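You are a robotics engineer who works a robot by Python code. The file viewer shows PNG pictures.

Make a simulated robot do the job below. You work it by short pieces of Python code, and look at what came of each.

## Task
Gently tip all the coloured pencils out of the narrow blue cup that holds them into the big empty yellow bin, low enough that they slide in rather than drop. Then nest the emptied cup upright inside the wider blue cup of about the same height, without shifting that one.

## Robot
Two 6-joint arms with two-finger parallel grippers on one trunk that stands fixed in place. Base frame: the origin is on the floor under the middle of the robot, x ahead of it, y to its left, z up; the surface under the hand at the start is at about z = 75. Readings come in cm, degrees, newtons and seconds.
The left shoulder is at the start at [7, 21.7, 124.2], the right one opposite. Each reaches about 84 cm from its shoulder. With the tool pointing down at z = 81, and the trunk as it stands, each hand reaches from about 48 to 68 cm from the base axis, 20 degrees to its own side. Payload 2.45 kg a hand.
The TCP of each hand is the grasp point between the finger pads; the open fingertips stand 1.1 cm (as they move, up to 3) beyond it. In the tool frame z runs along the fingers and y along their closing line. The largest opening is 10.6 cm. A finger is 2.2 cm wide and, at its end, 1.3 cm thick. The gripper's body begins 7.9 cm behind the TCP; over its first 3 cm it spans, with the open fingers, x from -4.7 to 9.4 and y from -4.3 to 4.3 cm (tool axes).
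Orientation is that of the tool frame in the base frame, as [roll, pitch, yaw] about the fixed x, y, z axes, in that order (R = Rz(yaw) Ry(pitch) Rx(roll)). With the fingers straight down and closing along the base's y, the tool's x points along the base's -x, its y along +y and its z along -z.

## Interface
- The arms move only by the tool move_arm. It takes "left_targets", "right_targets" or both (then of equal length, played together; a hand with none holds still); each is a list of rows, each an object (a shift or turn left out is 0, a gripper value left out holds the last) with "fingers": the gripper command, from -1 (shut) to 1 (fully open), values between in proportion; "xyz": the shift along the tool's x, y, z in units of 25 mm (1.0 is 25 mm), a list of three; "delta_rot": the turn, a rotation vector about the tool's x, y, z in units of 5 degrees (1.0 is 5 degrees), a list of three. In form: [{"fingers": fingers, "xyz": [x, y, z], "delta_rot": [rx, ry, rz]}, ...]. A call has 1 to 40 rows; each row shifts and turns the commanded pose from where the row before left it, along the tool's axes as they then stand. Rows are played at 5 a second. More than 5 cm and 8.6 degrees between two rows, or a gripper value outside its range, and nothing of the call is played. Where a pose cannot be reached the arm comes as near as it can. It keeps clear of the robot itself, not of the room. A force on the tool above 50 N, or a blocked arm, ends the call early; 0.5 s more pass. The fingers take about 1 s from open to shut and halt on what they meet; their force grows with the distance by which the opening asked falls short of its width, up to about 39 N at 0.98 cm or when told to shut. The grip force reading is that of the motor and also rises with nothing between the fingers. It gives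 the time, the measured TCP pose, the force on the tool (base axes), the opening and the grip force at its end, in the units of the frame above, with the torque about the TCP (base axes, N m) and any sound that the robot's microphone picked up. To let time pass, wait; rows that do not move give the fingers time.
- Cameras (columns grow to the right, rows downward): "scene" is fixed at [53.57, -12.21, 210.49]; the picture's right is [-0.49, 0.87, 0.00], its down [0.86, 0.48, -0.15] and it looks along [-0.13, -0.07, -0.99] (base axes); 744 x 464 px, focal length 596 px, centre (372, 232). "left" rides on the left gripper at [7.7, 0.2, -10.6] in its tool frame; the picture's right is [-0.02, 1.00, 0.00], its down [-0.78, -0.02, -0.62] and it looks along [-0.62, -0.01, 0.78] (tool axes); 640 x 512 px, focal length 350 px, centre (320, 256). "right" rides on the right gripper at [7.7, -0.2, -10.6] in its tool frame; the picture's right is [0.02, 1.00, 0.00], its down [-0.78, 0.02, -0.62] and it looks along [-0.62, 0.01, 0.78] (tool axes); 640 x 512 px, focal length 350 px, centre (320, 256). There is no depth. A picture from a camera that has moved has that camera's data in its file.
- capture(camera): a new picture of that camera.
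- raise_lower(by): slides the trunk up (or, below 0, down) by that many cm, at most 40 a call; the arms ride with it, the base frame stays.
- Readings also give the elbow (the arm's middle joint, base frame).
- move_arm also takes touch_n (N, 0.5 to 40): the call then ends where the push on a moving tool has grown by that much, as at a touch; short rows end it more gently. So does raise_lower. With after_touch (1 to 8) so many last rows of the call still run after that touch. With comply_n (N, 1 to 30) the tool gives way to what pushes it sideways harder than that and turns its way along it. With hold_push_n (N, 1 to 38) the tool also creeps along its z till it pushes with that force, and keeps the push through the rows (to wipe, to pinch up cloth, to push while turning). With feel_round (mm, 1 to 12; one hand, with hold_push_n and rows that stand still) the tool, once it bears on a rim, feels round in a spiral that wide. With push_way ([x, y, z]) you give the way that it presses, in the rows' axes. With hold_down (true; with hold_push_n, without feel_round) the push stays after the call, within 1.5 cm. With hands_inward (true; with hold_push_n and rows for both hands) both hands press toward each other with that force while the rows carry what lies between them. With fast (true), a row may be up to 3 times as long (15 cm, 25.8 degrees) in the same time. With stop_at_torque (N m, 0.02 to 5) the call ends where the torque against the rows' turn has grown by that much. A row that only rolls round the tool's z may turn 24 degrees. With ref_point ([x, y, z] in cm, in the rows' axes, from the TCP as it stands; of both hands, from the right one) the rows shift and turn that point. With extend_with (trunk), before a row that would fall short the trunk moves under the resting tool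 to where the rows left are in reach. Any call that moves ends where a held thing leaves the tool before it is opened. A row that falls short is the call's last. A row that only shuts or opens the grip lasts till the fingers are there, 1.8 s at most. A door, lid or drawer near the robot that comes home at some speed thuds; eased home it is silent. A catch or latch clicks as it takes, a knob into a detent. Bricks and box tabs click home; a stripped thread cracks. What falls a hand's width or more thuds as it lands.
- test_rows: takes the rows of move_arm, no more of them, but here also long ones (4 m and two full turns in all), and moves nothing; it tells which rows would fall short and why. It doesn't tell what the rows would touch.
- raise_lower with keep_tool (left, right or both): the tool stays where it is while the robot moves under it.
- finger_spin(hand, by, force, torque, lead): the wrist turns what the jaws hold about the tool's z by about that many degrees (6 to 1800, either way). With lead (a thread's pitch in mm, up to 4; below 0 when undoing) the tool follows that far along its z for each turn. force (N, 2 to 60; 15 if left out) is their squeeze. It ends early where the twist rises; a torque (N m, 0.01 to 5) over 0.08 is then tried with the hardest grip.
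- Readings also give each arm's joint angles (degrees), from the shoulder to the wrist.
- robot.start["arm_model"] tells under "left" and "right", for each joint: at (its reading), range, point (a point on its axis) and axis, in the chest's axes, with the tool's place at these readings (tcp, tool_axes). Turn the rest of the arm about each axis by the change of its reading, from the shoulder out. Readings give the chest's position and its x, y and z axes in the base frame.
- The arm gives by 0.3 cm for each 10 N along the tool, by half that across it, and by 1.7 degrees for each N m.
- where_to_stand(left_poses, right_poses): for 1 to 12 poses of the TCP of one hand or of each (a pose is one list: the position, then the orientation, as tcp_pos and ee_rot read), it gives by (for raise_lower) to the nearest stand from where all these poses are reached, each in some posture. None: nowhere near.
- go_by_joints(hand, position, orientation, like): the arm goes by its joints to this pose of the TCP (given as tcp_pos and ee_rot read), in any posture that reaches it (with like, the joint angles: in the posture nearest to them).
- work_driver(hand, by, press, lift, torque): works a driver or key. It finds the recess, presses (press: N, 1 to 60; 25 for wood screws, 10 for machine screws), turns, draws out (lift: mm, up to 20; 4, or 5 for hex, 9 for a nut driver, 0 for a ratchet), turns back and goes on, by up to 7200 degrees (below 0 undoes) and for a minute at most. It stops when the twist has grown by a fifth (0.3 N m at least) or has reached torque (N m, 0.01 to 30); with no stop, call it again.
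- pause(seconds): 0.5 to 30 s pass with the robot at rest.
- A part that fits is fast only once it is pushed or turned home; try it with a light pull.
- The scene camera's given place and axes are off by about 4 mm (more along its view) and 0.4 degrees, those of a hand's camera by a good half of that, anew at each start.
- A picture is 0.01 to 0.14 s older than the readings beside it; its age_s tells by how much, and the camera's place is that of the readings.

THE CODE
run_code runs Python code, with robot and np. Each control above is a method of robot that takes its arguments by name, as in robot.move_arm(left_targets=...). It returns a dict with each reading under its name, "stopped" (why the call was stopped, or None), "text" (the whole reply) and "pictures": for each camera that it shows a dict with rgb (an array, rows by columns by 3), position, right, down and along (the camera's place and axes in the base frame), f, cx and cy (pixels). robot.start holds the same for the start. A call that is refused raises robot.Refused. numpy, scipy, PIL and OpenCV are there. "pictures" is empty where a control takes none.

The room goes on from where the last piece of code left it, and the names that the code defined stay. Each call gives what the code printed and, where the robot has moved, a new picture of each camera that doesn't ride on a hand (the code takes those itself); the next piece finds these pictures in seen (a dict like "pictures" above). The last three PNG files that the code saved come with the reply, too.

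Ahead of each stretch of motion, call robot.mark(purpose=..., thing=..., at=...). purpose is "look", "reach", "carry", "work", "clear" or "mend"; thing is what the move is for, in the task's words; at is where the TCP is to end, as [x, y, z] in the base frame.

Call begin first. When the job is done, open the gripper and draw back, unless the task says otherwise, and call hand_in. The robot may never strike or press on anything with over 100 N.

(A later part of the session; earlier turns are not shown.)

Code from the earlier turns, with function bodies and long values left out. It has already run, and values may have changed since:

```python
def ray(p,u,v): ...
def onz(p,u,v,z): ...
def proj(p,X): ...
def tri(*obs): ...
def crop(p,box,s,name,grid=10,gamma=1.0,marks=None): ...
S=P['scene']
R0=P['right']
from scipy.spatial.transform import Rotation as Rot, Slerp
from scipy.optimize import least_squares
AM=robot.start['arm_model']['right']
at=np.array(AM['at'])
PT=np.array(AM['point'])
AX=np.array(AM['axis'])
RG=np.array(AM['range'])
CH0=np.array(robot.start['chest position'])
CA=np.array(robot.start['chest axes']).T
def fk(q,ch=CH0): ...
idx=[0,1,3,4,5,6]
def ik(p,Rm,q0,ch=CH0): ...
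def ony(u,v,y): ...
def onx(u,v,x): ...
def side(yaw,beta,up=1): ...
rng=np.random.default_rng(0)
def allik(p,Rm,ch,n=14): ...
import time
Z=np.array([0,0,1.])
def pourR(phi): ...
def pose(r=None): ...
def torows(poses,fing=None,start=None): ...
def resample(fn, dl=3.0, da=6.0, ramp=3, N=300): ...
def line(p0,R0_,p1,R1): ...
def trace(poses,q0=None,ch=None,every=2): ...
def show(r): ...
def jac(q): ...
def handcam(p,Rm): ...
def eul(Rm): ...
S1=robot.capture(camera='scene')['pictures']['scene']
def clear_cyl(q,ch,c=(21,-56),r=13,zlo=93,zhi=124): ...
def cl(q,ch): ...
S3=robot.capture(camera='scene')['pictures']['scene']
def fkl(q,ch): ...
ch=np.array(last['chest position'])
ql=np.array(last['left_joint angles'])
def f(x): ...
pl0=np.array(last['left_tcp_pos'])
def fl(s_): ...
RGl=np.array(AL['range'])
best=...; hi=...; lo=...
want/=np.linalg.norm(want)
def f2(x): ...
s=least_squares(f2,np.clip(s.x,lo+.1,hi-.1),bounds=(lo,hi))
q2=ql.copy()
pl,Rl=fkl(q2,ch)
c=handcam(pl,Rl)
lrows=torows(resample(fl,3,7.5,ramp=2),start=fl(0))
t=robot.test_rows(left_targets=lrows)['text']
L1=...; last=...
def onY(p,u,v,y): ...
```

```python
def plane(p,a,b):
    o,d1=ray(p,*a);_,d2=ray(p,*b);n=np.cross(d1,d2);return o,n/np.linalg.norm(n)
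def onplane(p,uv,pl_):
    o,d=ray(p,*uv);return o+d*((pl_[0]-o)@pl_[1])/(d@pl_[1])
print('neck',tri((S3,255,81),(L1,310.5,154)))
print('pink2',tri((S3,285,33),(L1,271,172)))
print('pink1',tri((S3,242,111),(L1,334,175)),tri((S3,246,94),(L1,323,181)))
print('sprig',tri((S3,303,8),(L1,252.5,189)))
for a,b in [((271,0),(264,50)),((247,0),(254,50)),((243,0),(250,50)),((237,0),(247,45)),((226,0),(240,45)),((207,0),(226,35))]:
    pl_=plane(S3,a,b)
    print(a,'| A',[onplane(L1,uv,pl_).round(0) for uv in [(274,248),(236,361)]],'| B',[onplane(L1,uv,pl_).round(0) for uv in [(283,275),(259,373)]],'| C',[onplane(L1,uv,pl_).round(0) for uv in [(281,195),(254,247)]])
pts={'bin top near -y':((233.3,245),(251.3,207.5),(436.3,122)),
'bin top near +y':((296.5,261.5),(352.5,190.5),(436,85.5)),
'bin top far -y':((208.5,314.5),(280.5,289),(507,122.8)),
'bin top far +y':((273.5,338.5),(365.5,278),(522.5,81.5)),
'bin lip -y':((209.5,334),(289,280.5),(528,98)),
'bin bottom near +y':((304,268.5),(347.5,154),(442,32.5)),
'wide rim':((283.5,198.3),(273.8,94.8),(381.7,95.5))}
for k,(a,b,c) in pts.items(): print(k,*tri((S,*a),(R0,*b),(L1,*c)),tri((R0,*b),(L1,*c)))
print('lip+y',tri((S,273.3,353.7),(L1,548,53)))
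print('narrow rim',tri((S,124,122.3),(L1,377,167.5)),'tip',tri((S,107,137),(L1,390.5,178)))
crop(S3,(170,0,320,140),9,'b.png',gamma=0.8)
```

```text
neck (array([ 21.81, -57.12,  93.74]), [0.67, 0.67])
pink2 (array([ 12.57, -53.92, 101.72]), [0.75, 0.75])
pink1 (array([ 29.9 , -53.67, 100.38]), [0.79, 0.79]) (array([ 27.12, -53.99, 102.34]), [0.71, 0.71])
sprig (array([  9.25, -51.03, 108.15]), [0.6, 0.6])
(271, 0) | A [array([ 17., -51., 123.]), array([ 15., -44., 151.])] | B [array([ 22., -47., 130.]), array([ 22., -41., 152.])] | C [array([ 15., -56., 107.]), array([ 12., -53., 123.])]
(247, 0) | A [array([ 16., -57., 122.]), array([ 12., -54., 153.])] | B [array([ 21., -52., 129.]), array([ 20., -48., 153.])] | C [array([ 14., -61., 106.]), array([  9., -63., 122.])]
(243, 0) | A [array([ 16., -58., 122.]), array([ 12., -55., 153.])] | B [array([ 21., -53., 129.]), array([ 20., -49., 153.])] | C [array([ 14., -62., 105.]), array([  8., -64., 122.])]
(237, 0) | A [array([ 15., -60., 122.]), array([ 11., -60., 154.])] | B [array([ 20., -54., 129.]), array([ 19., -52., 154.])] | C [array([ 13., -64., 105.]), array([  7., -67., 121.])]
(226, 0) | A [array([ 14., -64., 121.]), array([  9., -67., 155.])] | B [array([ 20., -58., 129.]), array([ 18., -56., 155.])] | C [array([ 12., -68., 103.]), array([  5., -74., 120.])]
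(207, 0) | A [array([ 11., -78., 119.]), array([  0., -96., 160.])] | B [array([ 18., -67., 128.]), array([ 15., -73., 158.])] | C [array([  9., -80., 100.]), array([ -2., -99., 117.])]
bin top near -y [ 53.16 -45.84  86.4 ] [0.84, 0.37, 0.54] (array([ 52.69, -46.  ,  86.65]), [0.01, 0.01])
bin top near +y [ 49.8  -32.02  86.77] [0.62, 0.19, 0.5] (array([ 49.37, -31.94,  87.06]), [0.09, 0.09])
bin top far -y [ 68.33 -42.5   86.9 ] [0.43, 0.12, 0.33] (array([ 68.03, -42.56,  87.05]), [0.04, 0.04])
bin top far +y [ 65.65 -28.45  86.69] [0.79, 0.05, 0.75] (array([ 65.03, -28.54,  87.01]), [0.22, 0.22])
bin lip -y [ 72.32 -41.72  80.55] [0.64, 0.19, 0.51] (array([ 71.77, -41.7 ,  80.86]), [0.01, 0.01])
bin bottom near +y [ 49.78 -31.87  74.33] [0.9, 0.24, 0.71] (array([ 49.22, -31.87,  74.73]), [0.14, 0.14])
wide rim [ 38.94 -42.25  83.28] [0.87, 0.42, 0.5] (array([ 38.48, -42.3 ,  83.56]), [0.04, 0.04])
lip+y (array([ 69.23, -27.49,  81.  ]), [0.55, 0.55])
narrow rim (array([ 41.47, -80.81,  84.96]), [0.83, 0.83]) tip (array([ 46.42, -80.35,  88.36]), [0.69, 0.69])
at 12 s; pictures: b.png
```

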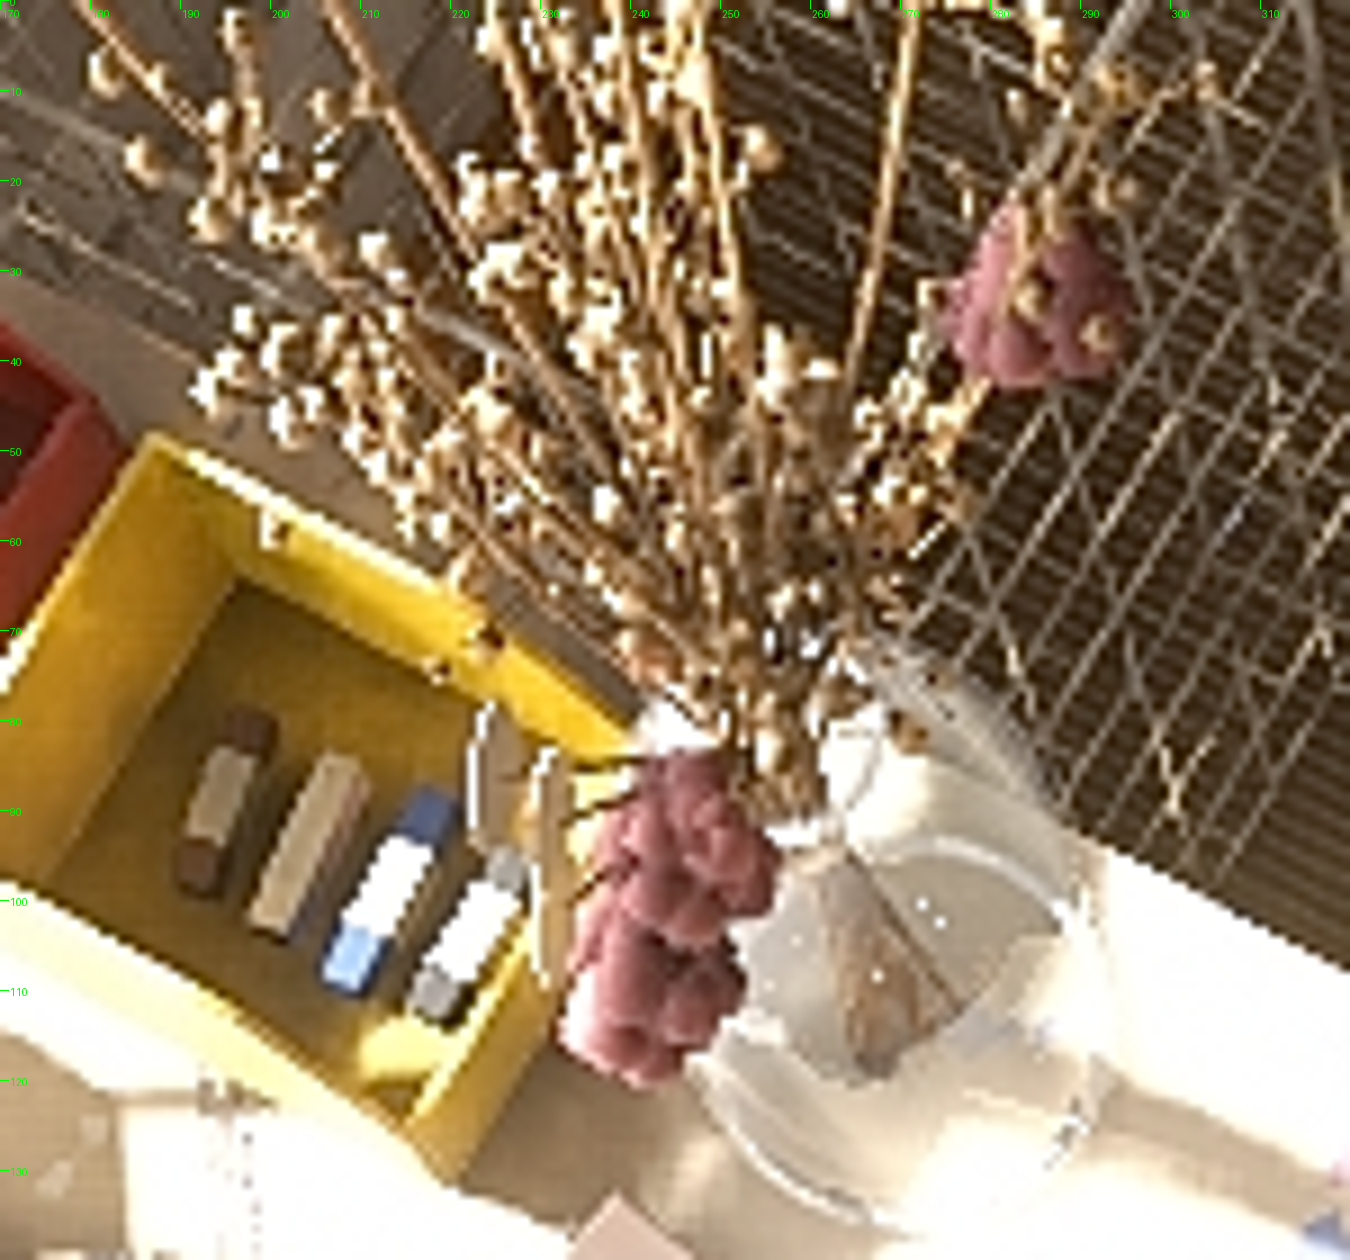

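```python
def seg(a,b,n=25): return np.array(a,float)+np.linspace(0,1,n)[:,None]*(np.array(b,float)-np.array(a,float))
neck=(21.5,-57,94)
OB=[(seg(neck,(12,-54,154),40),0.4),(seg(neck,(19,-53.5,156),40),0.6),(seg(neck,(11,-53,124)),2),(seg(neck,(9,-51,108)),2),(seg(neck,(30,-53.7,100.4)),2.7),(seg(neck,(31,-54.5,110)),2),(seg(neck,(29,-55,133)),2.5),(seg((21.5,-57,78),(21.5,-57,89)),5.5)]
OP=np.vstack([o for o,r in OB]);OR=np.concatenate([[r]*len(o) for o,r in OB])
def cl(q,ch):
    p,Rm,J=fk(q,ch);out=[]
    T=lambda v:p+Rm@np.array(v,float)
    for X,rad in [(seg(J[1],J[3]),4.8),(np.vstack([seg(J[3],J[4],8),seg(J[4],J[5])]),4.2),(seg(J[5],T((0,0,-10))),5.5),(np.vstack([seg(T((0,6.5,1)),T((0,6.5,-6)),5),seg(T((0,-6.5,1)),T((0,-6.5,-6)),5),seg(T((8,0,-11)),T((4,0,-11)),3)]),1.8)]:
        d=np.linalg.norm(X[:,None]-OP[None],axis=2)-OR[None]-rad
        out.append(round(float(d.min()),1))
    return out
print('start',cl(at,CH0),'contact',cl(np.array([25.8,99.1,0,115.6,99.1,-103.2,0.7]),CH0),'raised',cl(np.array([25.8,99.1,0,115.6,99.1,-103.2,0.7]),CH0+[0,0,21.5]))
ch=np.array(last['chest position']);qn=np.array(last['right_joint angles'])
def jpath(qa,qb,ch,n=11):
    pa=fk(qa,ch)[0];pb=fk(qb,ch)[0]
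    for s in np.linspace(0,1,n):
        q=qa+(qb-qa)*s;p,Rm,J=fk(q,ch)
        print('  ',round(s,2),'tcp',p.round(0),'elb',J[3].round(0),'wr',J[5].round(0),cl(q,ch),jac(q),'dev',np.linalg.norm(seg(pa,pb)-p,axis=1).min().round(0))
qm=np.array([0,118,0,128,70,-70,-50.]);qe=np.array([28,15,0,92,-62,-92,-112.])
jpath(qn,qm,ch,6);jpath(qm,qe,ch)
pe,Re,_=fk(qe,ch);print(Re,[q.round(0) for q in allik(pe,Re,ch,30)])
```

```text
start [0.7, 1.3, 11.4, 10.0] contact [0.0, 0.6, 8.3, 6.7] raised [0.5, -0.7, 15.9, 12.2]
   0.0 tcp [ 45. -69. 158.] elb [  6. -49. 157.] wr [ 35. -54. 170.] [3.0, 1.8, 15.3, 17.5] 0.154 dev 0.0
   0.2 tcp [ 48. -64. 155.] elb [  7. -49. 158.] wr [ 37. -50. 167.] [3.0, 1.7, 15.8, 17.7] 0.155 dev 3.0
   0.4 tcp [ 50. -58. 150.] elb [  7. -49. 158.] wr [ 39. -45. 163.] [2.9, 1.6, 16.9, 17.0] 0.15 dev 4.0
   0.6 tcp [ 51. -53. 145.] elb [  8. -49. 159.] wr [ 39. -41. 159.] [2.9, 2.1, 18.3, 14.6] 0.139 dev 4.0
   0.8 tcp [ 50. -47. 140.] elb [  9. -48. 159.] wr [ 39. -36. 155.] [3.0, 2.9, 16.7, 12.9] 0.121 dev 3.0
   1.0 tcp [ 47. -42. 135.] elb [ 10. -48. 160.] wr [ 37. -33. 151.] [3.2, 3.7, 15.9, 12.4] 0.098 dev 0.0
   0.0 tcp [ 47. -42. 135.] elb [ 10. -48. 160.] wr [ 37. -33. 151.] [3.2, 3.7, 15.9, 12.4] 0.098 dev 0.0
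   0.1 tcp [ 51. -46. 137.] elb [ 10. -50. 155.] wr [ 38. -35. 151.] [-0.6, -0.1, 15.8, 12.8] 0.07 dev 4.0
   0.2 tcp [ 53. -49. 139.] elb [ 10. -51. 150.] wr [ 39. -37. 151.] [-1.0, -0.9, 15.7, 13.2] 0.032 dev 7.0
   0.3 tcp [ 54. -53. 140.] elb [ 10. -51. 145.] wr [ 40. -39. 149.] [-0.8, -1.0, 15.3, 13.6] -0.014 dev 9.0
   0.4 tcp [ 55. -56. 140.] elb [ 11. -51. 139.] wr [ 41. -41. 148.] [-0.3, -0.2, 14.6, 13.8] -0.067 dev 11.0
   0.5 tcp [ 55. -58. 139.] elb [ 13. -49. 135.] wr [ 42. -41. 146.] [1.1, 1.2, 13.9, 13.7] -0.127 dev 11.0
   0.6 tcp [ 55. -60. 138.] elb [ 15. -46. 131.] wr [ 44. -41. 143.] [3.2, 2.7, 13.7, 13.5] -0.19 dev 11.0
   0.7 tcp [ 54. -60. 136.] elb [ 17. -43. 127.] wr [ 46. -40. 141.] [5.1, 5.0, 14.3, 13.2] -0.254 dev 10.0
   0.8 tcp [ 54. -58. 134.] elb [ 19. -39. 124.] wr [ 48. -38. 138.] [9.3, 8.8, 15.5, 13.4] -0.315 dev 8.0
   0.9 tcp [ 54. -55. 132.] elb [ 21. -34. 122.] wr [ 50. -34. 136.] [14.3, 13.6, 17.3, 14.4] -0.368 dev 4.0
   1.0 tcp [ 55. -51. 131.] elb [ 23. -29. 122.] wr [ 53. -30. 135.] [19.1, 19.0, 20.2, 15.4] -0.405 dev 0.0
[[-0.12 -0.99  0.09]
 [-0.22 -0.06 -0.97]
 [ 0.97 -0.14 -0.21]] [array([  28.,   15.,    0.,   92.,  -62.,  -92., -112.])]
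at 12 s; pictures: none, as the robot has not moved
```

```python
def fk2(q,ch):
    R=np.eye(3);t=np.zeros(3);pts=[];axs=[]
    for i in range(7):
        pts.append(R@PT[i]+t);axs.append(R@AX[i])
        if i==2: continue
        Ri=Rot.from_rotvec(AX[i]/np.linalg.norm(AX[i])*np.radians(q[i]-at[i])).as_matrix()
        t=R@(PT[i]-Ri@PT[i])+t;R=R@Ri
    p=R@np.array(AM['tcp'])+t;Rt=R@np.array(AM['tool_axes']).T
    return CA@p+ch,CA@Rt,np.array(pts)@CA.T+ch,np.array(axs)@CA.T
OB=[(seg(neck,(12,-54,154),40),0.4),(seg(neck,(19,-53.5,156),40),0.6),(seg(neck,(11,-53,124)),2),(seg(neck,(9,-51,108)),2),(seg(neck,(12.3,-54,101.7)),2.5),(seg(neck,(29.6,-53.7,100.4)),2.6),(seg(neck,(31,-54.5,110)),2),(seg(neck,(29,-55,133)),2.5),(seg((21.5,-57,76),(21.5,-57,87)),5.5)]
OP=np.vstack([o for o,r in OB]);OR=np.concatenate([[r]*len(o) for o,r in OB])
def parts(q,ch):
    p,Rm,J,A=fk2(q,ch);T=lambda v:p+Rm@np.array(v,float)
    fd=(J[5]-J[4])/np.linalg.norm(J[5]-J[4]);ud=(J[2]-J[1])/np.linalg.norm(J[2]-J[1])
    return [(np.vstack([seg(J[1],J[1]+ud*24),seg(J[3]-1.5*A[3],J[3]+1.5*A[3],3)]),4.7),(seg(J[4]-6*fd,J[5]),3.9),(seg(J[5],T((0,0,-11))),4.9),(np.vstack([seg(T((0,6.5,1)),T((0,6.5,-6)),5),seg(T((0,-6.5,1)),T((0,-6.5,-6)),5),seg(T((8,0,-11.4)),T((4,0,-13)),3)]),1.6)]
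def cl(q,ch):
    return [round(float((np.linalg.norm(X[:,None]-OP[None],axis=2)-OR[None]-rad).min()),1) for X,rad in parts(q,ch)]
def tabcl(q,ch):
    o=[]
    for X,rad in parts(q,ch)[:3]:
        d=np.linalg.norm(np.c_[np.maximum(14.5-X[:,0],0),np.maximum(X[:,1]+27.5,0),np.maximum(X[:,2]-75,0)],axis=1)-rad
        o.append(round(float(d.min()),1))
    return o
def upik(p,Rm,ch):
    out=[]
    for q0 in [(-30,135,0,80,60,-70,-40),(30,135,0,120,0,-30,-40),(30,135,0,120,-100,-30,60),(30,135,0,120,100,-30,-120),(30,135,0,120,0,30,-40)]:
        q,e=ik(np.array(p,float),Rm,q0,ch)
        if e<0.05 and q[1]>95 and not any(np.abs(q-o).max()<2 for o in out): out.append(q)
    return out
chz=lambda z:np.array([.25,-.05,z+.45])
pg=np.array([41.1,-80.9,84.5])
for yaw,b in [(-90,0),(-100,0),(-110,0),(-100,10),(-110,10)]:
  for z in (68,75,82,90,98):
    for q in upik(pg,side(yaw,b),chz(z)):
        J=fk(q,chz(z))[2];print('grasp',yaw,b,z,q.round(0),'elb',J[3].round(0),'wr',J[5].round(0),cl(q,chz(z)),tabcl(q,chz(z)),jac(q))
for yaw,b in [(-45,0),(-30,0),(-15,0),(0,0),(-30,10),(-15,10)]:
  for z in (55,62,68,75,105,112):
    for q in upik([38.5,-42.3,85],side(yaw,b),chz(z)):
        J=fk(q,chz(z))[2];print('nest',yaw,b,z,q.round(0),'elb',J[3].round(0),'wr',J[5].round(0),cl(q,chz(z)),tabcl(q,chz(z)),jac(q))
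print('basket',tri((S3,326,63),(L1,213,68)),[onY(L1,213,68,y).round(0) for y in (-45,-55,-65,-75)])
```

```text
grasp -90 0 68 [ -4. 116.   0.  73.  27. -75. -94.] elb [ 11. -48.  81.] wr [ 41. -59.  84.] [3.2, -6.4, 9.3, 15.1] [1.3, 3.7, 4.6] 0.186
grasp -90 0 75 [ -0. 104.   0.  79.  15. -80. -93.] elb [ 10. -51.  82.] wr [ 41. -59.  84.] [2.8, -8.0, 9.3, 15.1] [2.7, 4.4, 4.6] 0.104
grasp -90 0 90 [-15.  95.   0.  81.   5. -81. -76.] elb [ 11. -51.  92.] wr [ 41. -59.  84.] [1.0, -6.9, 9.3, 15.1] [11.3, 5.6, 4.6] 0.038
grasp -90 0 98 [-45. 111.   0.  76.  22. -77. -50.] elb [ 17. -49. 104.] wr [ 41. -59.  84.] [-2.8, -5.7, 9.3, 15.1] [20.1, 5.6, 4.6] 0.154
grasp -100 0 68 [-19. 127.   0.  63.  40. -78. -88.] elb [ 16. -46.  84.] wr [ 45. -60.  84.] [2.0, -3.1, 13.1, 15.0] [0.0, 5.6, 4.6] 0.215
grasp -100 0 75 [-21. 120.   0.  69.  34. -82. -81.] elb [ 15. -47.  88.] wr [ 45. -60.  84.] [1.0, -4.4, 13.1, 15.0] [2.3, 5.6, 4.6] 0.199
grasp -100 0 82 [-26. 117.   0.  72.  31. -84. -72.] elb [ 16. -48.  93.] wr [ 45. -60.  84.] [1.1, -3.1, 13.1, 15.0] [6.4, 5.6, 4.6] 0.181
grasp -100 0 90 [-40. 118.   0.  71.  34. -82. -60.] elb [ 18. -48.  99.] wr [ 45. -60.  84.] [-0.5, -3.8, 13.1, 15.0] [12.9, 5.6, 4.6] 0.187
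grasp -100 0 98 [-59. 124.   0.  66.  43. -78. -47.] elb [ 23. -46. 104.] wr [ 45. -60.  84.] [2.2, -4.4, 13.0, 15.0] [20.1, 5.6, 4.6] 0.21
grasp -110 0 68 [-35. 134.   0.  47.  53. -81. -88.] elb [ 21. -43.  83.] wr [ 49. -61.  84.] [2.6, 0.8, 16.2, 15.2] [-2.5, 5.6, 4.6] 0.176
grasp -110 0 75 [-36. 130.   0.  56.  49. -84. -79.] elb [ 21. -45.  89.] wr [ 49. -61.  84.] [1.4, -0.2, 16.2, 15.2] [1.3, 5.6, 4.6] 0.2
grasp -110 0 82 [-42. 127.   0.  59.  49. -85. -70.] elb [ 21. -45.  93.] wr [ 49. -61.  84.] [2.0, 0.2, 16.2, 15.2] [6.2, 5.6, 4.6] 0.204
grasp -110 0 90 [-54. 128.   0.  58.  54. -82. -60.] elb [ 24. -45.  98.] wr [ 49. -61.  84.] [2.4, -1.6, 16.2, 15.2] [12.8, 5.6, 4.6] 0.202
grasp -100 10 68 [-21. 130.   0.  57.  55. -76. -95.] elb [ 17. -44.  85.] wr [ 45. -60.  88.] [2.6, -2.2, 12.9, 15.0] [-0.2, 8.3, 6.5] 0.204
grasp -100 10 75 [-20. 123.   0.  66.  47. -79. -86.] elb [ 15. -46.  89.] wr [ 45. -60.  88.] [1.6, -3.0, 12.9, 15.0] [2.4, 9.4, 6.5] 0.206
grasp -100 10 82 [-23. 118.   0.  70.  42. -80. -79.] elb [ 15. -48.  94.] wr [ 45. -60.  88.] [1.6, -2.7, 12.9, 15.0] [6.6, 9.4, 6.5] 0.188
grasp -100 10 90 [-33. 117.   0.  72.  41. -79. -68.] elb [ 17. -48. 100.] wr [ 45. -60.  88.] [-1.1, -4.9, 12.9, 15.0] [13.0, 9.4, 6.5] 0.181
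grasp -100 10 98 [-50. 121.   0.  69.  47. -74. -55.] elb [ 20. -47. 106.] wr [ 45. -60.  88.] [1.0, -5.9, 12.9, 15.0] [20.2, 9.4, 6.5] 0.2
grasp -110 10 68 [-37. 136.   0.  39.  68. -78. -97.] elb [ 22. -42.  83.] wr [ 48. -61.  88.] [3.5, 1.9, 16.0, 15.3] [-3.0, 7.3, 6.5] 0.139
grasp -110 10 75 [-35. 132.   0.  51.  61. -81. -85.] elb [ 21. -44.  89.] wr [ 48. -61.  88.] [2.0, 0.8, 16.0, 15.3] [1.4, 9.4, 6.5] 0.186
grasp -110 10 82 [-39. 128.   0.  57.  59. -81. -76.] elb [ 21. -45.  94.] wr [ 48. -61.  88.] [2.7, -0.8, 16.0, 15.3] [6.3, 9.4, 6.5] 0.198
grasp -110 10 90 [-48. 127.   0.  59.  60. -79. -66.] elb [ 22. -45. 100.] wr [ 48. -61.  88.] [2.7, -3.1, 16.0, 15.3] [12.9, 9.4, 6.5] 0.199
grasp -110 10 98 [-63. 130.   0.  55.  66. -74. -57.] elb [ 25. -45. 104.] wr [ 48. -61.  88.] [2.9, -2.3, 16.0, 15.3] [20.1, 9.4, 6.5] 0.192
nest -45 0 62 [ 41. 141.   0. 136.  63. -72. -92.] elb [ -6. -40.  81.] wr [ 23. -27.  85.] [21.0, 16.6, 13.9, 8.8] [4.8, 5.8, 5.1] 0.126
nest -30 0 55 [  50.  135.    0.  125.   74.  -59. -115.] elb [ -7. -43.  71.] wr [ 20. -31.  85.] [21.1, 14.4, 11.1, 7.7] [4.8, 3.2, 5.1] 0.176
nest -30 10 55 [  45.  146.    0.  117.   95.  -55. -125.] elb [ -8. -38.  75.] wr [ 20. -32.  89.] [23.9, 15.4, 11.1, 7.7] [4.8, 6.8, 7.0] 0.253
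nest -30 10 55 [ 45. 146.   0. 117. -85.  55.  55.] elb [ -8. -38.  75.] wr [ 20. -32.  89.] [23.9, 15.4, 11.1, 7.7] [4.8, 6.8, 7.0] -0.253
nest -30 10 62 [  55.  116.    0.  131.   72.  -78. -121.] elb [ -2. -48.  72.] wr [ 20. -32.  89.] [13.9, 10.7, 11.1, 7.7] [4.4, 4.3, 7.0] 0.081
nest -15 10 55 [  53.  128.    0.  115.   98.  -58. -143.] elb [ -6. -45.  68.] wr [ 18. -37.  89.] [19.4, 10.6, 8.2, 6.7] [4.7, 5.0, 7.0] 0.184
basket (array([ -1.25, -49.53,  75.85]), [6.93, 6.93]) [array([ -6., -45.,  79.]), array([-12., -55.,  72.]), array([-18., -65.,  65.]), array([-23., -75.,  58.])]
at 12 s; pictures: none, as the robot has not moved
```

```python
print('basket floor corner',onz(S3,326,63,0))
for yaw,b in [(-115,0),(-120,0),(-125,0),(-115,-4),(-120,5)]:
  for z in (78,82,86,90):
    for q in upik(pg,side(yaw,b),chz(z)):
        J=fk(q,chz(z))[2];print('grasp',yaw,b,z,q.round(0),'elb',J[3].round(0),'wr',J[5].round(0),cl(q,chz(z)),tabcl(q,chz(z)),jac(q))
ub=np.array([np.cos(np.radians(12.6)),np.sin(np.radians(12.6)),0]);vb=np.cross(Z,ub);B0=np.array([51.05,-38.95,75])
def pourR(phi,dyaw=0,spin=0):
    u=Rot.from_euler('z',dyaw,degrees=True).apply(ub)
    f=np.radians(phi);x=-np.cos(f)*u-np.sin(f)*Z;z=np.sin(f)*u-np.cos(f)*Z
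    return np.column_stack([x,np.cross(z,x),z])@Rot.from_euler('x',-spin,degrees=True).as_matrix()
print(pourR(0,0,10)[:,2])
for s_,h,phi,dy,sp in [(9,19,-15,0,35),(9,16,0,0,25),(9,11,15,0,12),(9,9,30,0,8),(16,8.5,35,0,15),(16,8.5,35,10,10),(17,8.5,55,10,5)]:
  for z in (84,92,100):
    p=B0+s_*ub+h*Z
    q,e=ik(p,pourR(phi,dy,sp),(-30,135,0,80,90,-70,0),chz(z));J=fk(q,chz(z))[2]
    print('pour',s_,h,phi,dy,sp,z,q.round(0),round(e,1),'elb',J[3].round(0),'wr',J[5].round(0),cl(q,chz(z)),jac(q))
```

```text
basket floor corner [-21.42 -73.63   0.  ]
grasp -115 0 78 [-46. 132.   0.  48.  57. -85. -76.] elb [ 24. -44.  90.] wr [ 50. -61.  84.] [2.3, 2.2, 17.5, 15.5] [2.8, 5.6, 4.6] 0.178
grasp -115 0 82 [-50. 131.   0.  50.  58. -85. -71.] elb [ 24. -44.  92.] wr [ 50. -61.  84.] [2.7, 1.9, 17.5, 15.5] [5.9, 5.6, 4.6] 0.182
grasp -115 0 86 [-55. 131.   0.  50.  60. -84. -67.] elb [ 25. -44.  95.] wr [ 50. -61.  84.] [3.6, 0.8, 17.5, 15.5] [9.2, 5.6, 4.6] 0.183
grasp -115 0 90 [-62. 132.   0.  49.  63. -83. -63.] elb [ 26. -44.  97.] wr [ 50. -61.  84.] [3.0, 0.2, 17.5, 15.5] [12.6, 5.6, 4.6] 0.178
grasp -120 0 78 [-56. 135.   0.  36.  66. -85. -80.] elb [ 26. -43.  87.] wr [ 52. -62.  84.] [3.7, 4.2, 18.5, 15.9] [2.0, 5.6, 4.6] 0.126
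grasp -120 0 82 [-59. 135.   0.  38.  67. -85. -75.] elb [ 27. -43.  90.] wr [ 52. -62.  84.] [3.8, 4.4, 18.5, 15.9] [5.3, 5.6, 4.6] 0.136
grasp -120 0 86 [-64. 135.   0.  39.  69. -84. -71.] elb [ 27. -43.  92.] wr [ 52. -62.  84.] [4.5, 3.3, 18.5, 15.9] [8.7, 5.6, 4.6] 0.137
grasp -115 -4 78 [-48. 132.   0.  49.  53. -86. -74.] elb [ 24. -44.  89.] wr [ 50. -61.  83.] [2.1, 2.0, 17.5, 15.5] [2.7, 4.1, 3.1] 0.18
grasp -115 -4 82 [-52. 131.   0.  50.  55. -86. -69.] elb [ 24. -44.  92.] wr [ 50. -61.  83.] [2.5, 2.4, 17.5, 15.5] [5.8, 4.1, 3.1] 0.183
grasp -115 -4 86 [-58. 131.   0.  50.  57. -85. -65.] elb [ 25. -44.  94.] wr [ 50. -61.  83.] [3.7, 1.5, 17.5, 15.5] [9.1, 4.1, 3.1] 0.182
grasp -115 -4 90 [-64. 132.   0.  48.  61. -84. -61.] elb [ 26. -44.  96.] wr [ 50. -61.  83.] [3.3, 0.9, 17.5, 15.5] [12.5, 4.1, 3.1] 0.175
grasp -120 5 78 [-56. 136.   0.  34.  71. -84. -83.] elb [ 26. -42.  88.] wr [ 52. -62.  86.] [3.9, 4.4, 18.5, 15.9] [2.1, 7.5, 5.6] 0.115
grasp -120 5 82 [-58. 135.   0.  37.  71. -84. -78.] elb [ 26. -43.  91.] wr [ 52. -62.  86.] [3.9, 3.9, 18.5, 15.9] [5.5, 7.5, 5.6] 0.131
grasp -120 5 86 [-62. 134.   0.  39.  73. -83. -73.] elb [ 27. -43.  93.] wr [ 52. -62.  86.] [4.7, 2.5, 18.5, 15.9] [8.9, 7.5, 5.6] 0.136
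[-0.04  0.17 -0.98]
pour 9 19 -15 0 35 84 [-19. 147.   0.  66. 164. -91. -17.] 15.4 elb [ 18. -38. 107.] wr [ 49. -46. 110.] [7.7, 5.9, 12.6, 11.0] 0.278
pour 9 19 -15 0 35 92 [-25. 147.   0.  69. 164. -86. -18.] 13.3 elb [ 20. -38. 113.] wr [ 51. -46. 112.] [9.4, 7.5, 15.5, 12.9] 0.285
pour 9 19 -15 0 35 100 [-31. 147.   0.  72. 164. -80. -19.] 12.0 elb [ 22. -38. 120.] wr [ 53. -45. 114.] [10.0, 8.9, 17.7, 14.7] 0.289
pour 9 16 0 0 25 84 [-17. 147.   0.  73. 164. -78. -21.] 10.6 elb [ 17. -38. 107.] wr [ 49. -45. 109.] [7.3, 6.7, 13.3, 13.2] 0.287
pour 9 16 0 0 25 92 [-23. 147.   0.  75. 164. -73. -22.] 8.7 elb [ 20. -38. 114.] wr [ 51. -44. 110.] [9.2, 8.0, 15.9, 14.7] 0.291
pour 9 16 0 0 25 100 [-30. 147.   0.  78. 164. -66. -23.] 7.6 elb [ 22. -38. 120.] wr [ 53. -43. 111.] [10.0, 9.2, 17.8, 15.9] 0.291
pour 9 11 15 0 12 84 [-18. 147.   0.  79. 164. -63. -24.] 4.7 elb [ 17. -38. 107.] wr [ 49. -43. 105.] [7.5, 7.9, 15.4, 17.2] 0.289
pour 9 11 15 0 12 92 [-25. 147.   0.  82. 164. -57. -25.] 3.1 elb [ 20. -38. 113.] wr [ 51. -42. 106.] [9.4, 8.4, 17.4, 18.1] 0.287
pour 9 11 15 0 12 100 [-33. 147.   0.  84. 164. -48. -26.] 2.6 elb [ 23. -38. 119.] wr [ 53. -41. 107.] [9.8, 9.6, 18.6, 18.7] 0.279
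pour 9 9 30 0 8 84 [-16. 146.   0.  85. 164. -50. -25.] 1.2 elb [ 17. -38. 107.] wr [ 49. -42. 102.] [6.8, 7.7, 15.2, 20.0] 0.278
pour 9 9 30 0 8 92 [-23. 142.   0.  89. 164. -42. -28.] 0.3 elb [ 19. -40. 112.] wr [ 50. -42. 103.] [7.3, 6.8, 15.8, 20.2] 0.251
pour 9 9 30 0 8 100 [-31. 140.   0.  92. 164. -32. -31.] 0.3 elb [ 21. -41. 118.] wr [ 50. -42. 103.] [7.2, 6.7, 15.8, 20.2] 0.209
pour 16 8.5 35 0 15 84 [-19. 147.   0.  89. 164. -35. -24.] 6.6 elb [ 18. -38. 107.] wr [ 49. -40.  99.] [7.7, 8.4, 16.5, 24.1] 0.247
pour 16 8.5 35 0 15 92 [-25. 145.   0.  92. 164. -27. -26.] 6.1 elb [ 20. -39. 113.] wr [ 50. -40. 100.] [8.8, 8.5, 17.3, 23.9] 0.211
pour 16 8.5 35 0 15 100 [-34. 146.   0.  94. 164. -19. -27.] 6.4 elb [ 23. -38. 119.] wr [ 50. -39. 102.] [9.3, 9.5, 18.1, 23.7] 0.16
pour 16 8.5 35 10 10 84 [-19. 147.   0.  88. 164. -36. -32.] 7.0 elb [ 18. -38. 107.] wr [ 49. -40. 100.] [7.7, 8.4, 16.5, 23.5] 0.253
pour 16 8.5 35 10 10 92 [-26. 146.   0.  91. 164. -29. -34.] 6.4 elb [ 20. -38. 113.] wr [ 50. -40. 101.] [9.1, 8.8, 17.6, 23.4] 0.222
pour 16 8.5 35 10 10 100 [-34. 147.   0.  93. 164. -21. -35.] 6.6 elb [ 23. -38. 119.] wr [ 51. -39. 102.] [9.5, 9.8, 18.4, 23.2] 0.175
pour 17 8.5 55 10 5 84 [-15. 139.   0.  98. 164. -16. -36.] 5.6 elb [ 16. -41. 105.] wr [ 47. -40.  96.] [4.0, 5.5, 14.7, 25.0] 0.122
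pour 17 8.5 55 10 5 92 [-22. 136.   0. 101. 164.  -9. -39.] 5.8 elb [ 18. -42. 111.] wr [ 47. -40.  97.] [4.8, 6.2, 14.8, 24.5] 0.068
pour 17 8.5 55 10 5 100 [-45. 143.   0.  83.  56.  27.  73.] 0.0 elb [ 26. -40. 115.] wr [ 52. -44.  96.] [7.9, 6.9, 17.4, 27.8] -0.203
at 12 s; pictures: none, as the robot has not moved
```

```python
from scipy.optimize import minimize
BIN=dict(L=19.6,W=14.5,H=12.,h=6.,c=15.8,t=.3)
CUP=dict(h=10.3,r1=3.65,r0=3.2,g=0.8,z=0.7)
def toolpts():
    a=np.linspace(0,2*np.pi,24,endpoint=False);pts=[]
    for k in np.linspace(0,1,9):
        r=CUP['r1']+(CUP['r0']-CUP['r1'])*k
        pts.append(np.c_[np.full(24,CUP['g']-k*CUP['h']),r*np.cos(a),CUP['z']+r*np.sin(a)])
    for sx in (-1.1,1.1):
        for sy in (-1,1):
            y0=CUP['r1']
            pts.append(np.array([[sx,sy*(y0+1.3),2.4],[sx,sy*(y0+1.6),.4],[sx,sy*(y0+2.25),-.8],[sx,sy*(y0+2.3),-2.5],[sx,sy*(y0+2.3),-4.3],[sx,sy*(y0+1.5),-6.5]]))
    for z in np.arange(-7.9,-13,-1.):
        for x in (-3,0,3):
            for y in (-4.3,-2,0,2,4.3): pts.append([[x,y,z]])
    for z in np.arange(-13,-25,-1.): pts.append(np.c_[4.2*np.cos(a),4.2*np.sin(a),np.full(24,z)][::2])
    for y in (-1.5,1.3):
        for A_,B_ in [((6.5,-11.2),(8.4,-9.7)),((8.4,-9.7),(9.6,-11.1)),((9.6,-11.1),(7.7,-12.8)),((6.8,-11.6),(3.2,-12.8))]:
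            pts.append(seg((A_[0],y,A_[1]),(B_[0],y,B_[1]),5))
    return np.vstack(pts)
TP=toolpts()
def bindist(X):
    Y=(X-B0)@np.column_stack([ub,vb,Z]);s,t,z=Y.T;b=BIN
    def box(*ds):
        d=np.stack(ds,-1);return np.linalg.norm(np.maximum(d,0),axis=-1)+np.minimum(d.max(-1),0)
    back=box(np.abs(s-b['t']/2)-b['t']/2,np.abs(t)-b['W']/2,z-b['H'])
    front=box(np.abs(s-b['L']+b['t']/2)-b['t']/2,np.abs(t)-b['W']/2,z-b['h'])
    n=np.array([b['H']-b['h'],b['L']-b['c']]);n/=np.linalg.norm(n)
    sd=box(np.abs(s-b['L']/2)-b['L']/2,np.abs(np.abs(t)-b['W']/2+b['t']/2)-b['t']/2,np.maximum(z-b['H'],(s-b['c'])*n[0]+(z-b['H'])*n[1]))
    return np.array([back.min(),front.min(),sd.min(),z.min()-.3])
def pourpose(sl,zl,phi,t,dy,sp):
    # sl,t,zl: lowest point of the cup's lip in bin coordinates
    Rm=pourR(phi,dy,sp);a=Rm[:,0];dn=-Z+a*(Z@a);dn/=np.linalg.norm(dn)
    c=B0+sl*ub+t*vb+zl*Z-dn*CUP['r1']
    return c-Rm@np.array([CUP['g'],0,CUP['z']]),Rm
def ikn(p,Rm,q0,ch,it=12):
    q=np.array(q0,float)
    for _ in range(it):
        pp,RR,J,A=fk2(q,ch)
        e=np.r_[p-pp,Rot.from_matrix(Rm@RR.T).as_rotvec()]
        if np.abs(e[:3]).max()<1e-5 and np.abs(e[3:]).max()<1e-6: break
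        Jm=np.array([np.r_[np.cross(A[i],pp-J[i]),A[i]] for i in idx]).T
        d=np.degrees(np.linalg.lstsq(Jm,e,rcond=1e-5)[0]);q[idx]+=d*min(1,20/np.abs(d).max())
    return q
def jm(q): return np.minimum(q-RG[:,0],RG[:,1]-q)[idx]
def optpour(sl,zl,phi,z,q0):
    def cons(x):
        p,Rm=pourpose(sl,zl,phi,x[0],x[1]*10,x[2]*10);q=ikn(p,Rm,q0,chz(z))
        return np.r_[jm(q)/4,bindist(p+TP@Rm.T)]-x[3]
    r=minimize(lambda x:-x[3]+.02*x[1]**2,[0,0,.8,-1],constraints={'type':'ineq','fun':cons},bounds=[(-4,4),(-2.5,2.5),(-1,3.5),(-9,1.5)],method='SLSQP',options=dict(maxiter=25,eps=1e-2,ftol=1e-3))
    x=r.x;p,Rm=pourpose(sl,zl,phi,x[0],x[1]*10,x[2]*10)
    return x*[1,10,10,1],ikn(p,Rm,q0,chz(z)).round(0),bindist(p+TP@Rm.T)
t0=time.time()
for sl,zl,phi in [(9,13.5,-5),(8.5,5,15),(8.5,4.8,33),(12,6.5,33),(14,7,35),(16,6,35),(17.5,5,35)]:
    for z,q0 in [(78,(-20,145,0,85,160,-50,-25)),(88,(-20,145,0,85,160,-50,-25)),(115,(-50,145,0,85,0,40,140))]:
        print(sl,zl,phi,z,*optpour(sl,zl,phi,z,q0))
print(time.time()-t0)
```

```text
9 13.5 -5 78 [ -4.   -15.03  12.43  -3.84] [ -54.  162.    0.    7.  179. -121.  -19.] [ 7.79  7.06  1.32 12.75]
9 13.5 -5 88 [ -4.   -16.6    9.39  -3.49] [ -62.  161.    0.    6.  178. -117.  -17.] [ 7.76  7.08  1.26 12.77]
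9 13.5 -5 115 [  4.   -25.    15.78  -2.77] [-58. 158.   0.  61.   4.  66. 173.] [ 7.02  7.11  2.38 12.75]
8.5 5 15 78 [ -4.   -25.    12.31  -1.76] [-30. 154.   0.  52. 171. -80.  -5.] [ 3.38  2.72 -0.14  4.7 ]
8.5 5 15 88 [ -4.   -25.    12.22  -0.48] [-30. 149.   0.  69. 166. -64.  -4.] [ 3.39  2.72 -0.14  4.7 ]
8.5 5 15 115 [ -2.51 -24.89  26.61   1.26] [-61. 142.   0.  71.  20.  42. 139.] [ 1.76  2.71 -0.1   4.54]
8.5 4.8 33 78 [ -0.46 -23.65  18.08   0.68] [ -8. 144.   0.  87. 161. -51.  -3.] [0.68 5.61 0.68 4.5 ]
8.5 4.8 33 88 [-0.07  0.22 -1.28  1.  ] [-12. 141.   0.  98. 144. -39. -10.] [1.79 5.32 0.98 4.5 ]
8.5 4.8 33 115 [ 0.   -0.37  0.39  1.01] [-49. 139.   0.  98.  -2.   3. 131.] [1.85 5.32 0.99 4.5 ]
12 6.5 33 78 [ -4.   -25.    14.44  -0.85] [-18. 150.   0.  71. 167. -55.  -6.] [ 2.49  4.8  -0.06  6.2 ]
12 6.5 33 88 [ -0.88 -25.    17.04   0.53] [-18. 145.   0.  89. 162. -39.  -3.] [2.53 4.8  0.53 6.2 ]
12 6.5 33 115 [ -0.02 -25.    23.53   1.39] [-53. 141.   0.  90.  50.  17. 102.] [2.5  4.83 0.96 6.13]
14 7 35 78 [ -4.    14.5  -10.    -1.37] [-22. 152.   0.  66. 169. -56. -39.] [ 1.88  4.05 -0.13  6.71]
14 7 35 88 [-4.   -6.37  3.   -0.13] [-24. 148.   0.  79. 165. -42. -21.] [ 2.11  4.03 -0.12  6.7 ]
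14 7 35 115 [-0.11 -5.73 15.29  0.53] [-57. 145.   0.  81.  39.  26. 101.] [1.54 4.04 0.54 6.7 ]
16 6 35 78 [ -4.    12.88 -10.    -1.9 ] [-27. 155.   0.  63. 172. -55. -38.] [ 1.13  2.01 -0.14  5.71]
16 6 35 88 [ -4.    12.67 -10.    -0.72] [-28. 150.   0.  76. 167. -39. -38.] [ 1.13  2.01 -0.14  5.71]
16 6 35 115 [ -1.64 -16.8   24.32   0.15] [-64. 146.   0.  72.  49.  32. 103.] [0.16 2.01 0.07 5.58]
17.5 5 35 78 [ -4.    11.72 -10.    -2.25] [-30. 156.   0.  60. 173. -54. -38.] [ 1.05  0.58 -0.14  4.71]
17.5 5 35 88 [ -4.    10.95 -10.    -1.27] [-32. 152.   0.  74. 169. -38. -36.] [ 1.05  0.58 -0.14  4.71]
17.5 5 35 115 [ -4.   -25.    23.81  -0.33] [-67. 148.   0.  68.  54.  28. 106.] [ 0.88  0.42 -0.15  4.61]
3.7039668560028076
at 12 s; pictures: none, as the robot has not moved
```

```python
import cv2
def shift(A,B,box):
    g=lambda p:cv2.cvtColor(p['rgb'][box[1]:box[3],box[0]:box[2]],cv2.COLOR_RGB2GRAY).astype(np.float32)
    return np.round(cv2.phaseCorrelate(g(A),g(B))[0],2)
print('flowers S1->S3',shift(S1,S3,(176,0,220,56)),'S->S3',shift(S,S3,(176,0,220,56)))
def parts(q,ch):
    p,Rm,J,A=fk2(q,ch);T=lambda v:p+Rm@np.array(v,float)
    fd=(J[5]-J[4])/np.linalg.norm(J[5]-J[4]);ud=(J[2]-J[1])/np.linalg.norm(J[2]-J[1])
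    return [(np.vstack([seg(J[1],J[1]+ud*24),seg(J[3]-2*A[3],J[3]+2*A[3],3)]),4.2),(seg(J[4]-5*fd,J[5]),3.2),(seg(J[5],T((0,0,-11))),4.7),(np.vstack([seg(T((0,6.5,1)),T((0,6.5,-6)),5),seg(T((0,-6.5,1)),T((0,-6.5,-6)),5),seg(T((8,0,-11.4)),T((4,0,-13)),3)]),1.6)]
ch=np.array(last['chest position']);qn=np.array(last['right_joint angles'])
qk=np.array([26,99,0,115.5,99.1,-103.3,.6])
print('known free',[cl(qk,ch-[0,0,d])[:2] for d in (0,5,10,15,21)])
for qm,qe in [((18,118,0,137,35,-70,-58),(20,15,0,104,-62,-90,-112)),((18,118,0,138,35,-70,-58),(10,15,0,115,-62,-88,-112))]:
    qm=np.array(qm,float);qe=np.array(qe,float)
    jpath(qn,qm,ch,6);jpath(qm,qe,ch,15)
    pe,Re,_=fk(qe,ch);print(Re,[q.round(0) for q in allik(pe,Re,ch,30)])
def jfn(qa,qb,ch):
    def fn(s):
        p,Rm,_=fk(qa+(qb-qa)*s,ch);return p,Rot.from_matrix(Rm).as_matrix()
    return fn
fn=jfn(qn,qm,ch);rowsA=torows(resample(fn,3,7,ramp=2),start=fn(0))
print(len(rowsA),robot.test_rows(right_targets=rowsA)['text'])
```

```text
flowers S1->S3 [ 0.45 -0.  ] S->S3 [1.95 1.08]
known free [[0.4, -0.9], [1.1, -0.8], [1.9, -0.5], [2.7, -0.1], [-1.1, 0.6]]
   0.0 tcp [ 45. -69. 158.] elb [  6. -49. 157.] wr [ 35. -54. 170.] [2.2, 2.8, 16.1, 17.5] 0.154 dev 0.0
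   0.2 tcp [ 48. -64. 159.] elb [  6. -49. 158.] wr [ 36. -49. 169.] [2.5, 3.4, 16.6, 17.9] 0.154 dev 2.0
   0.4 tcp [ 49. -59. 159.] elb [  6. -49. 158.] wr [ 36. -43. 166.] [2.9, 4.2, 17.5, 18.8] 0.144 dev 3.0
   0.6 tcp [ 51. -53. 159.] elb [  6. -49. 159.] wr [ 36. -38. 164.] [3.3, 4.9, 18.9, 20.3] 0.125 dev 3.0
   0.8 tcp [ 51. -46. 157.] elb [  6. -48. 159.] wr [ 34. -33. 161.] [3.7, 5.8, 20.5, 22.3] 0.098 dev 2.0
   1.0 tcp [ 50. -40. 156.] elb [  6. -48. 160.] wr [ 32. -29. 158.] [4.1, 6.6, 22.3, 23.6] 0.068 dev 0.0
   0.0 tcp [ 50. -40. 156.] elb [  6. -48. 160.] wr [ 32. -29. 158.] [4.1, 6.6, 22.3, 23.6] 0.068 dev 0.0
   0.07 tcp [ 51. -41. 157.] elb [  7. -50. 156.] wr [ 33. -30. 157.] [1.5, 3.4, 21.6, 23.9] 0.056 dev 2.0
   0.14 tcp [ 52. -43. 158.] elb [  8. -51. 153.] wr [ 34. -32. 157.] [0.4, 1.3, 21.0, 23.9] 0.04 dev 4.0
   0.21 tcp [ 53. -45. 158.] elb [  9. -51. 149.] wr [ 35. -33. 156.] [-0.2, 0.9, 20.6, 23.5] 0.02 dev 6.0
   0.29 tcp [ 53. -47. 157.] elb [ 10. -51. 146.] wr [ 36. -34. 155.] [-0.5, 1.0, 20.4, 22.8] -0.005 dev 8.0
   0.36 tcp [ 53. -49. 157.] elb [ 11. -51. 142.] wr [ 37. -35. 154.] [-0.5, 0.6, 20.5, 21.7] -0.034 dev 10.0
   0.43 tcp [ 53. -51. 155.] elb [ 13. -50. 139.] wr [ 38. -36. 152.] [-0.2, 0.8, 20.9, 20.4] -0.066 dev 11.0
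   0.5 tcp [ 53. -53. 153.] elb [ 14. -49. 135.] wr [ 40. -36. 150.] [0.6, 1.9, 19.7, 18.8] -0.101 dev 12.0
   0.57 tcp [ 53. -54. 150.] elb [ 15. -47. 132.] wr [ 41. -36. 148.] [2.1, 3.6, 18.6, 17.2] -0.14 dev 12.0
   0.64 tcp [ 53. -55. 147.] elb [ 16. -45. 129.] wr [ 42. -36. 146.] [4.2, 5.9, 17.7, 15.6] -0.181 dev 11.0
   0.71 tcp [ 53. -55. 144.] elb [ 17. -43. 127.] wr [ 44. -36. 144.] [5.0, 7.6, 16.9, 14.2] -0.224 dev 10.0
   0.79 tcp [ 53. -55. 141.] elb [ 18. -40. 124.] wr [ 45. -34. 141.] [7.2, 10.0, 16.7, 13.3] -0.268 dev 8.0
   0.86 tcp [ 53. -53. 138.] elb [ 19. -36. 122.] wr [ 46. -33. 139.] [10.2, 12.9, 17.0, 13.0] -0.312 dev 6.0
   0.93 tcp [ 52. -52. 134.] elb [ 19. -33. 121.] wr [ 47. -31. 137.] [13.5, 16.4, 17.9, 13.1] -0.355 dev 3.0
   1.0 tcp [ 52. -49. 132.] elb [ 20. -29. 120.] wr [ 48. -28. 135.] [17.1, 20.1, 19.5, 13.5] -0.394 dev 0.0
[[-0.18 -0.97  0.18]
 [-0.19 -0.14 -0.97]
 [ 0.97 -0.2  -0.16]] [array([  20.,   15.,    0.,  104.,  -62.,  -90., -112.])]
   0.0 tcp [ 45. -69. 158.] elb [  6. -49. 157.] wr [ 35. -54. 170.] [2.2, 2.8, 16.1, 17.5] 0.154 dev 0.0
   0.2 tcp [ 48. -64. 159.] elb [  6. -49. 158.] wr [ 36. -48. 169.] [2.5, 3.4, 16.6, 17.9] 0.154 dev 2.0
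   0.4 tcp [ 49. -59. 159.] elb [  6. -49. 158.] wr [ 36. -43. 166.] [2.9, 4.2, 17.6, 18.8] 0.143 dev 3.0
   0.6 tcp [ 51. -52. 158.] elb [  6. -49. 159.] wr [ 36. -38. 164.] [3.3, 5.0, 18.9, 20.3] 0.123 dev 3.0
   0.8 tcp [ 51. -46. 157.] elb [  6. -48. 159.] wr [ 34. -33. 161.] [3.7, 5.8, 20.6, 22.4] 0.095 dev 2.0
   1.0 tcp [ 50. -39. 155.] elb [  6. -48. 160.] wr [ 31. -29. 157.] [4.1, 6.6, 22.5, 23.5] 0.064 dev 0.0
   0.0 tcp [ 50. -39. 155.] elb [  6. -48. 160.] wr [ 31. -29. 157.] [4.1, 6.6, 22.5, 23.5] 0.064 dev 0.0
   0.07 tcp [ 51. -40. 156.] elb [  7. -50. 156.] wr [ 32. -30. 157.] [1.4, 3.5, 22.0, 23.6] 0.052 dev 2.0
   0.14 tcp [ 52. -41. 156.] elb [  8. -51. 153.] wr [ 33. -31. 156.] [0.3, 1.6, 21.6, 23.5] 0.036 dev 3.0
   0.21 tcp [ 53. -43. 156.] elb [  9. -51. 149.] wr [ 34. -32. 155.] [-0.3, 1.2, 21.4, 23.0] 0.017 dev 4.0
   0.29 tcp [ 53. -44. 155.] elb [ 10. -51. 146.] wr [ 35. -32. 153.] [-0.4, 1.4, 21.3, 22.3] -0.004 dev 6.0
   0.36 tcp [ 54. -46. 154.] elb [ 11. -51. 142.] wr [ 36. -33. 152.] [-0.4, 1.1, 21.5, 21.2] -0.029 dev 7.0
   0.43 tcp [ 54. -47. 153.] elb [ 12. -50. 138.] wr [ 37. -33. 150.] [0.0, 1.5, 20.8, 19.9] -0.056 dev 8.0
   0.5 tcp [ 54. -49. 151.] elb [ 13. -49. 135.] wr [ 38. -34. 148.] [0.9, 2.6, 19.6, 18.3] -0.085 dev 8.0
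   0.57 tcp [ 53. -50. 148.] elb [ 14. -47. 131.] wr [ 39. -34. 146.] [2.4, 4.2, 18.6, 16.7] -0.117 dev 9.0
   0.64 tcp [ 53. -50. 146.] elb [ 14. -45. 128.] wr [ 40. -33. 144.] [3.0, 6.4, 17.5, 15.0] -0.151 dev 8.0
   0.71 tcp [ 52. -51. 143.] elb [ 15. -43. 125.] wr [ 41. -33. 142.] [3.7, 8.9, 16.6, 13.6] -0.186 dev 8.0
   0.79 tcp [ 52. -51. 140.] elb [ 15. -40. 123.] wr [ 41. -32. 139.] [6.1, 11.3, 16.1, 12.5] -0.223 dev 6.0
   0.86 tcp [ 51. -50. 137.] elb [ 15. -36. 121.] wr [ 42. -30. 137.] [9.1, 13.9, 16.1, 11.8] -0.262 dev 5.0
   0.93 tcp [ 50. -49. 134.] elb [ 15. -33. 119.] wr [ 43. -29. 135.] [12.5, 16.9, 16.6, 11.4] -0.301 dev 3.0
   1.0 tcp [ 49. -47. 131.] elb [ 15. -29. 118.] wr [ 43. -27. 133.] [16.2, 20.3, 17.6, 11.1] -0.34 dev 0.0
[[-0.18 -0.95  0.26]
 [-0.17 -0.22 -0.96]
 [ 0.97 -0.22 -0.13]] [array([  10.,   15.,    0.,  115.,  -62.,  -88., -112.])]
15 every row is in reach
at 12 s; pictures: scene
```

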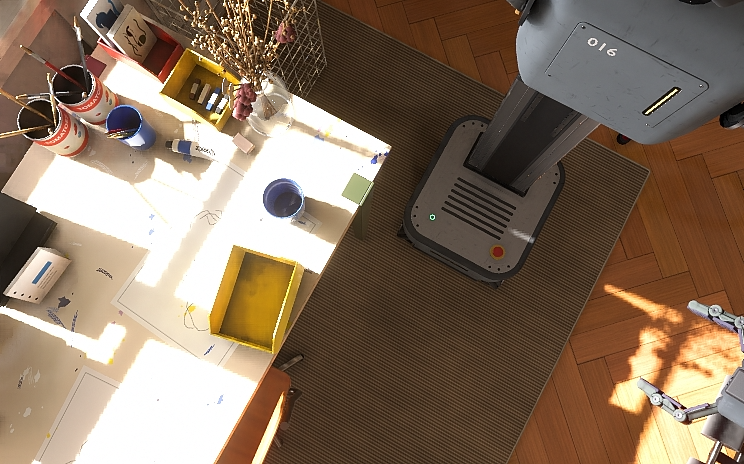

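```python
robot.mark(purpose='reach',thing='narrow blue cup',at=fn(1)[0].tolist())
last=robot.move_arm(right_targets=rowsA)
print(last['text'])
L2=robot.capture(camera='left')['pictures']['left'];S4=robot.capture(camera='scene')['pictures']['scene']
print('flowers',shift(S3,S4,(176,0,256,80)))
crop(L2,(130,130,430,450),4,'a.png',grid=20,gamma=0.8)
ch=np.array(last['chest position']);qn=np.array(last['right_joint angles'])
jpath(qn,qe,ch,15)
```

```text
t: 15.4
left_tcp_pos: [37.34, 23.08, 133.57]
left_ee_rot: [-166.1, 42.3, 95.8]
left_wrist_force: [0.5, 0.3, -0.2]
left_moment: [0.02, 0.02, -0.01]
left_finger_gap: 10.6
left_finger_force: 0.1
left_joint angles: [-7.9, 116.1, 0.0, 116.6, 157.1, -69.5, -81.1]
left_elbow: [11.63, 48.31, 158.21]
right_tcp_pos: [50.55, -38.98, 155.81]
right_ee_rot: [-101.7, -63.4, -108.5]
right_wrist_force: [-0.4, 0.1, -0.1]
right_moment: [0.01, 0.03, 0.04]
right_finger_gap: 10.57
right_finger_force: 0.1
right_joint angles: [17.8, 119.2, 0.0, 138.0, 35.4, -69.3, -57.1]
right_elbow: [5.43, -47.51, 160.37]
right joints allow a turn about the tool's z of: [230.0, -110.0]
trunk travel left (down, up): [-92.9, 1.1]
chest position: [0.38, -0.17, 145.97]
chest axes: [[1.0, 0.0, -0.002], [0.0, 1.0, 0.0003], [0.002, -0.0003, 1.0]]
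stops so far: 1
flowers [ 0.22 -0.18]
   0.0 tcp [ 50. -39. 155.] elb [  6. -48. 160.] wr [ 31. -29. 157.] [4.5, 7.1, 22.5, 23.6] 0.067 dev 0.0
   0.07 tcp [ 51. -40. 156.] elb [  7. -49. 157.] wr [ 32. -30. 157.] [1.6, 3.8, 22.0, 23.7] 0.055 dev 2.0
   0.14 tcp [ 52. -41. 156.] elb [  8. -51. 153.] wr [ 33. -31. 156.] [0.3, 1.6, 21.6, 23.6] 0.039 dev 3.0
   0.21 tcp [ 53. -43. 156.] elb [  9. -51. 150.] wr [ 34. -32. 155.] [-0.2, 1.2, 21.4, 23.2] 0.02 dev 4.0
   0.29 tcp [ 53. -44. 155.] elb [ 10. -52. 146.] wr [ 35. -32. 153.] [-0.5, 1.3, 21.3, 22.4] -0.002 dev 6.0
   0.36 tcp [ 54. -46. 154.] elb [ 11. -51. 142.] wr [ 36. -33. 152.] [-0.5, 1.0, 21.5, 21.3] -0.026 dev 7.0
   0.43 tcp [ 54. -47. 153.] elb [ 12. -50. 139.] wr [ 37. -34. 150.] [-0.1, 1.4, 20.8, 20.0] -0.054 dev 8.0
   0.5 tcp [ 54. -49. 151.] elb [ 13. -49. 135.] wr [ 38. -34. 148.] [0.8, 2.4, 19.7, 18.5] -0.083 dev 8.0
   0.57 tcp [ 53. -50. 148.] elb [ 13. -47. 132.] wr [ 39. -34. 146.] [2.3, 4.0, 18.6, 16.8] -0.115 dev 9.0
   0.64 tcp [ 53. -51. 146.] elb [ 14. -45. 128.] wr [ 40. -33. 144.] [3.0, 6.2, 17.5, 15.1] -0.149 dev 9.0
   0.71 tcp [ 52. -51. 143.] elb [ 15. -43. 125.] wr [ 41. -33. 142.] [3.6, 8.7, 16.6, 13.6] -0.185 dev 8.0
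   0.79 tcp [ 52. -51. 140.] elb [ 15. -40. 123.] wr [ 41. -32. 139.] [5.9, 11.2, 16.1, 12.5] -0.223 dev 7.0
   0.86 tcp [ 51. -50. 137.] elb [ 15. -37. 121.] wr [ 42. -30. 137.] [9.0, 13.8, 16.1, 11.8] -0.261 dev 5.0
   0.93 tcp [ 50. -49. 134.] elb [ 15. -33. 119.] wr [ 43. -29. 135.] [12.5, 16.9, 16.5, 11.4] -0.301 dev 3.0
   1.0 tcp [ 49. -47. 131.] elb [ 15. -29. 118.] wr [ 43. -27. 133.] [16.1, 20.3, 17.6, 11.2] -0.34 dev 0.0
at 15 s; pictures: scene, a.png
```

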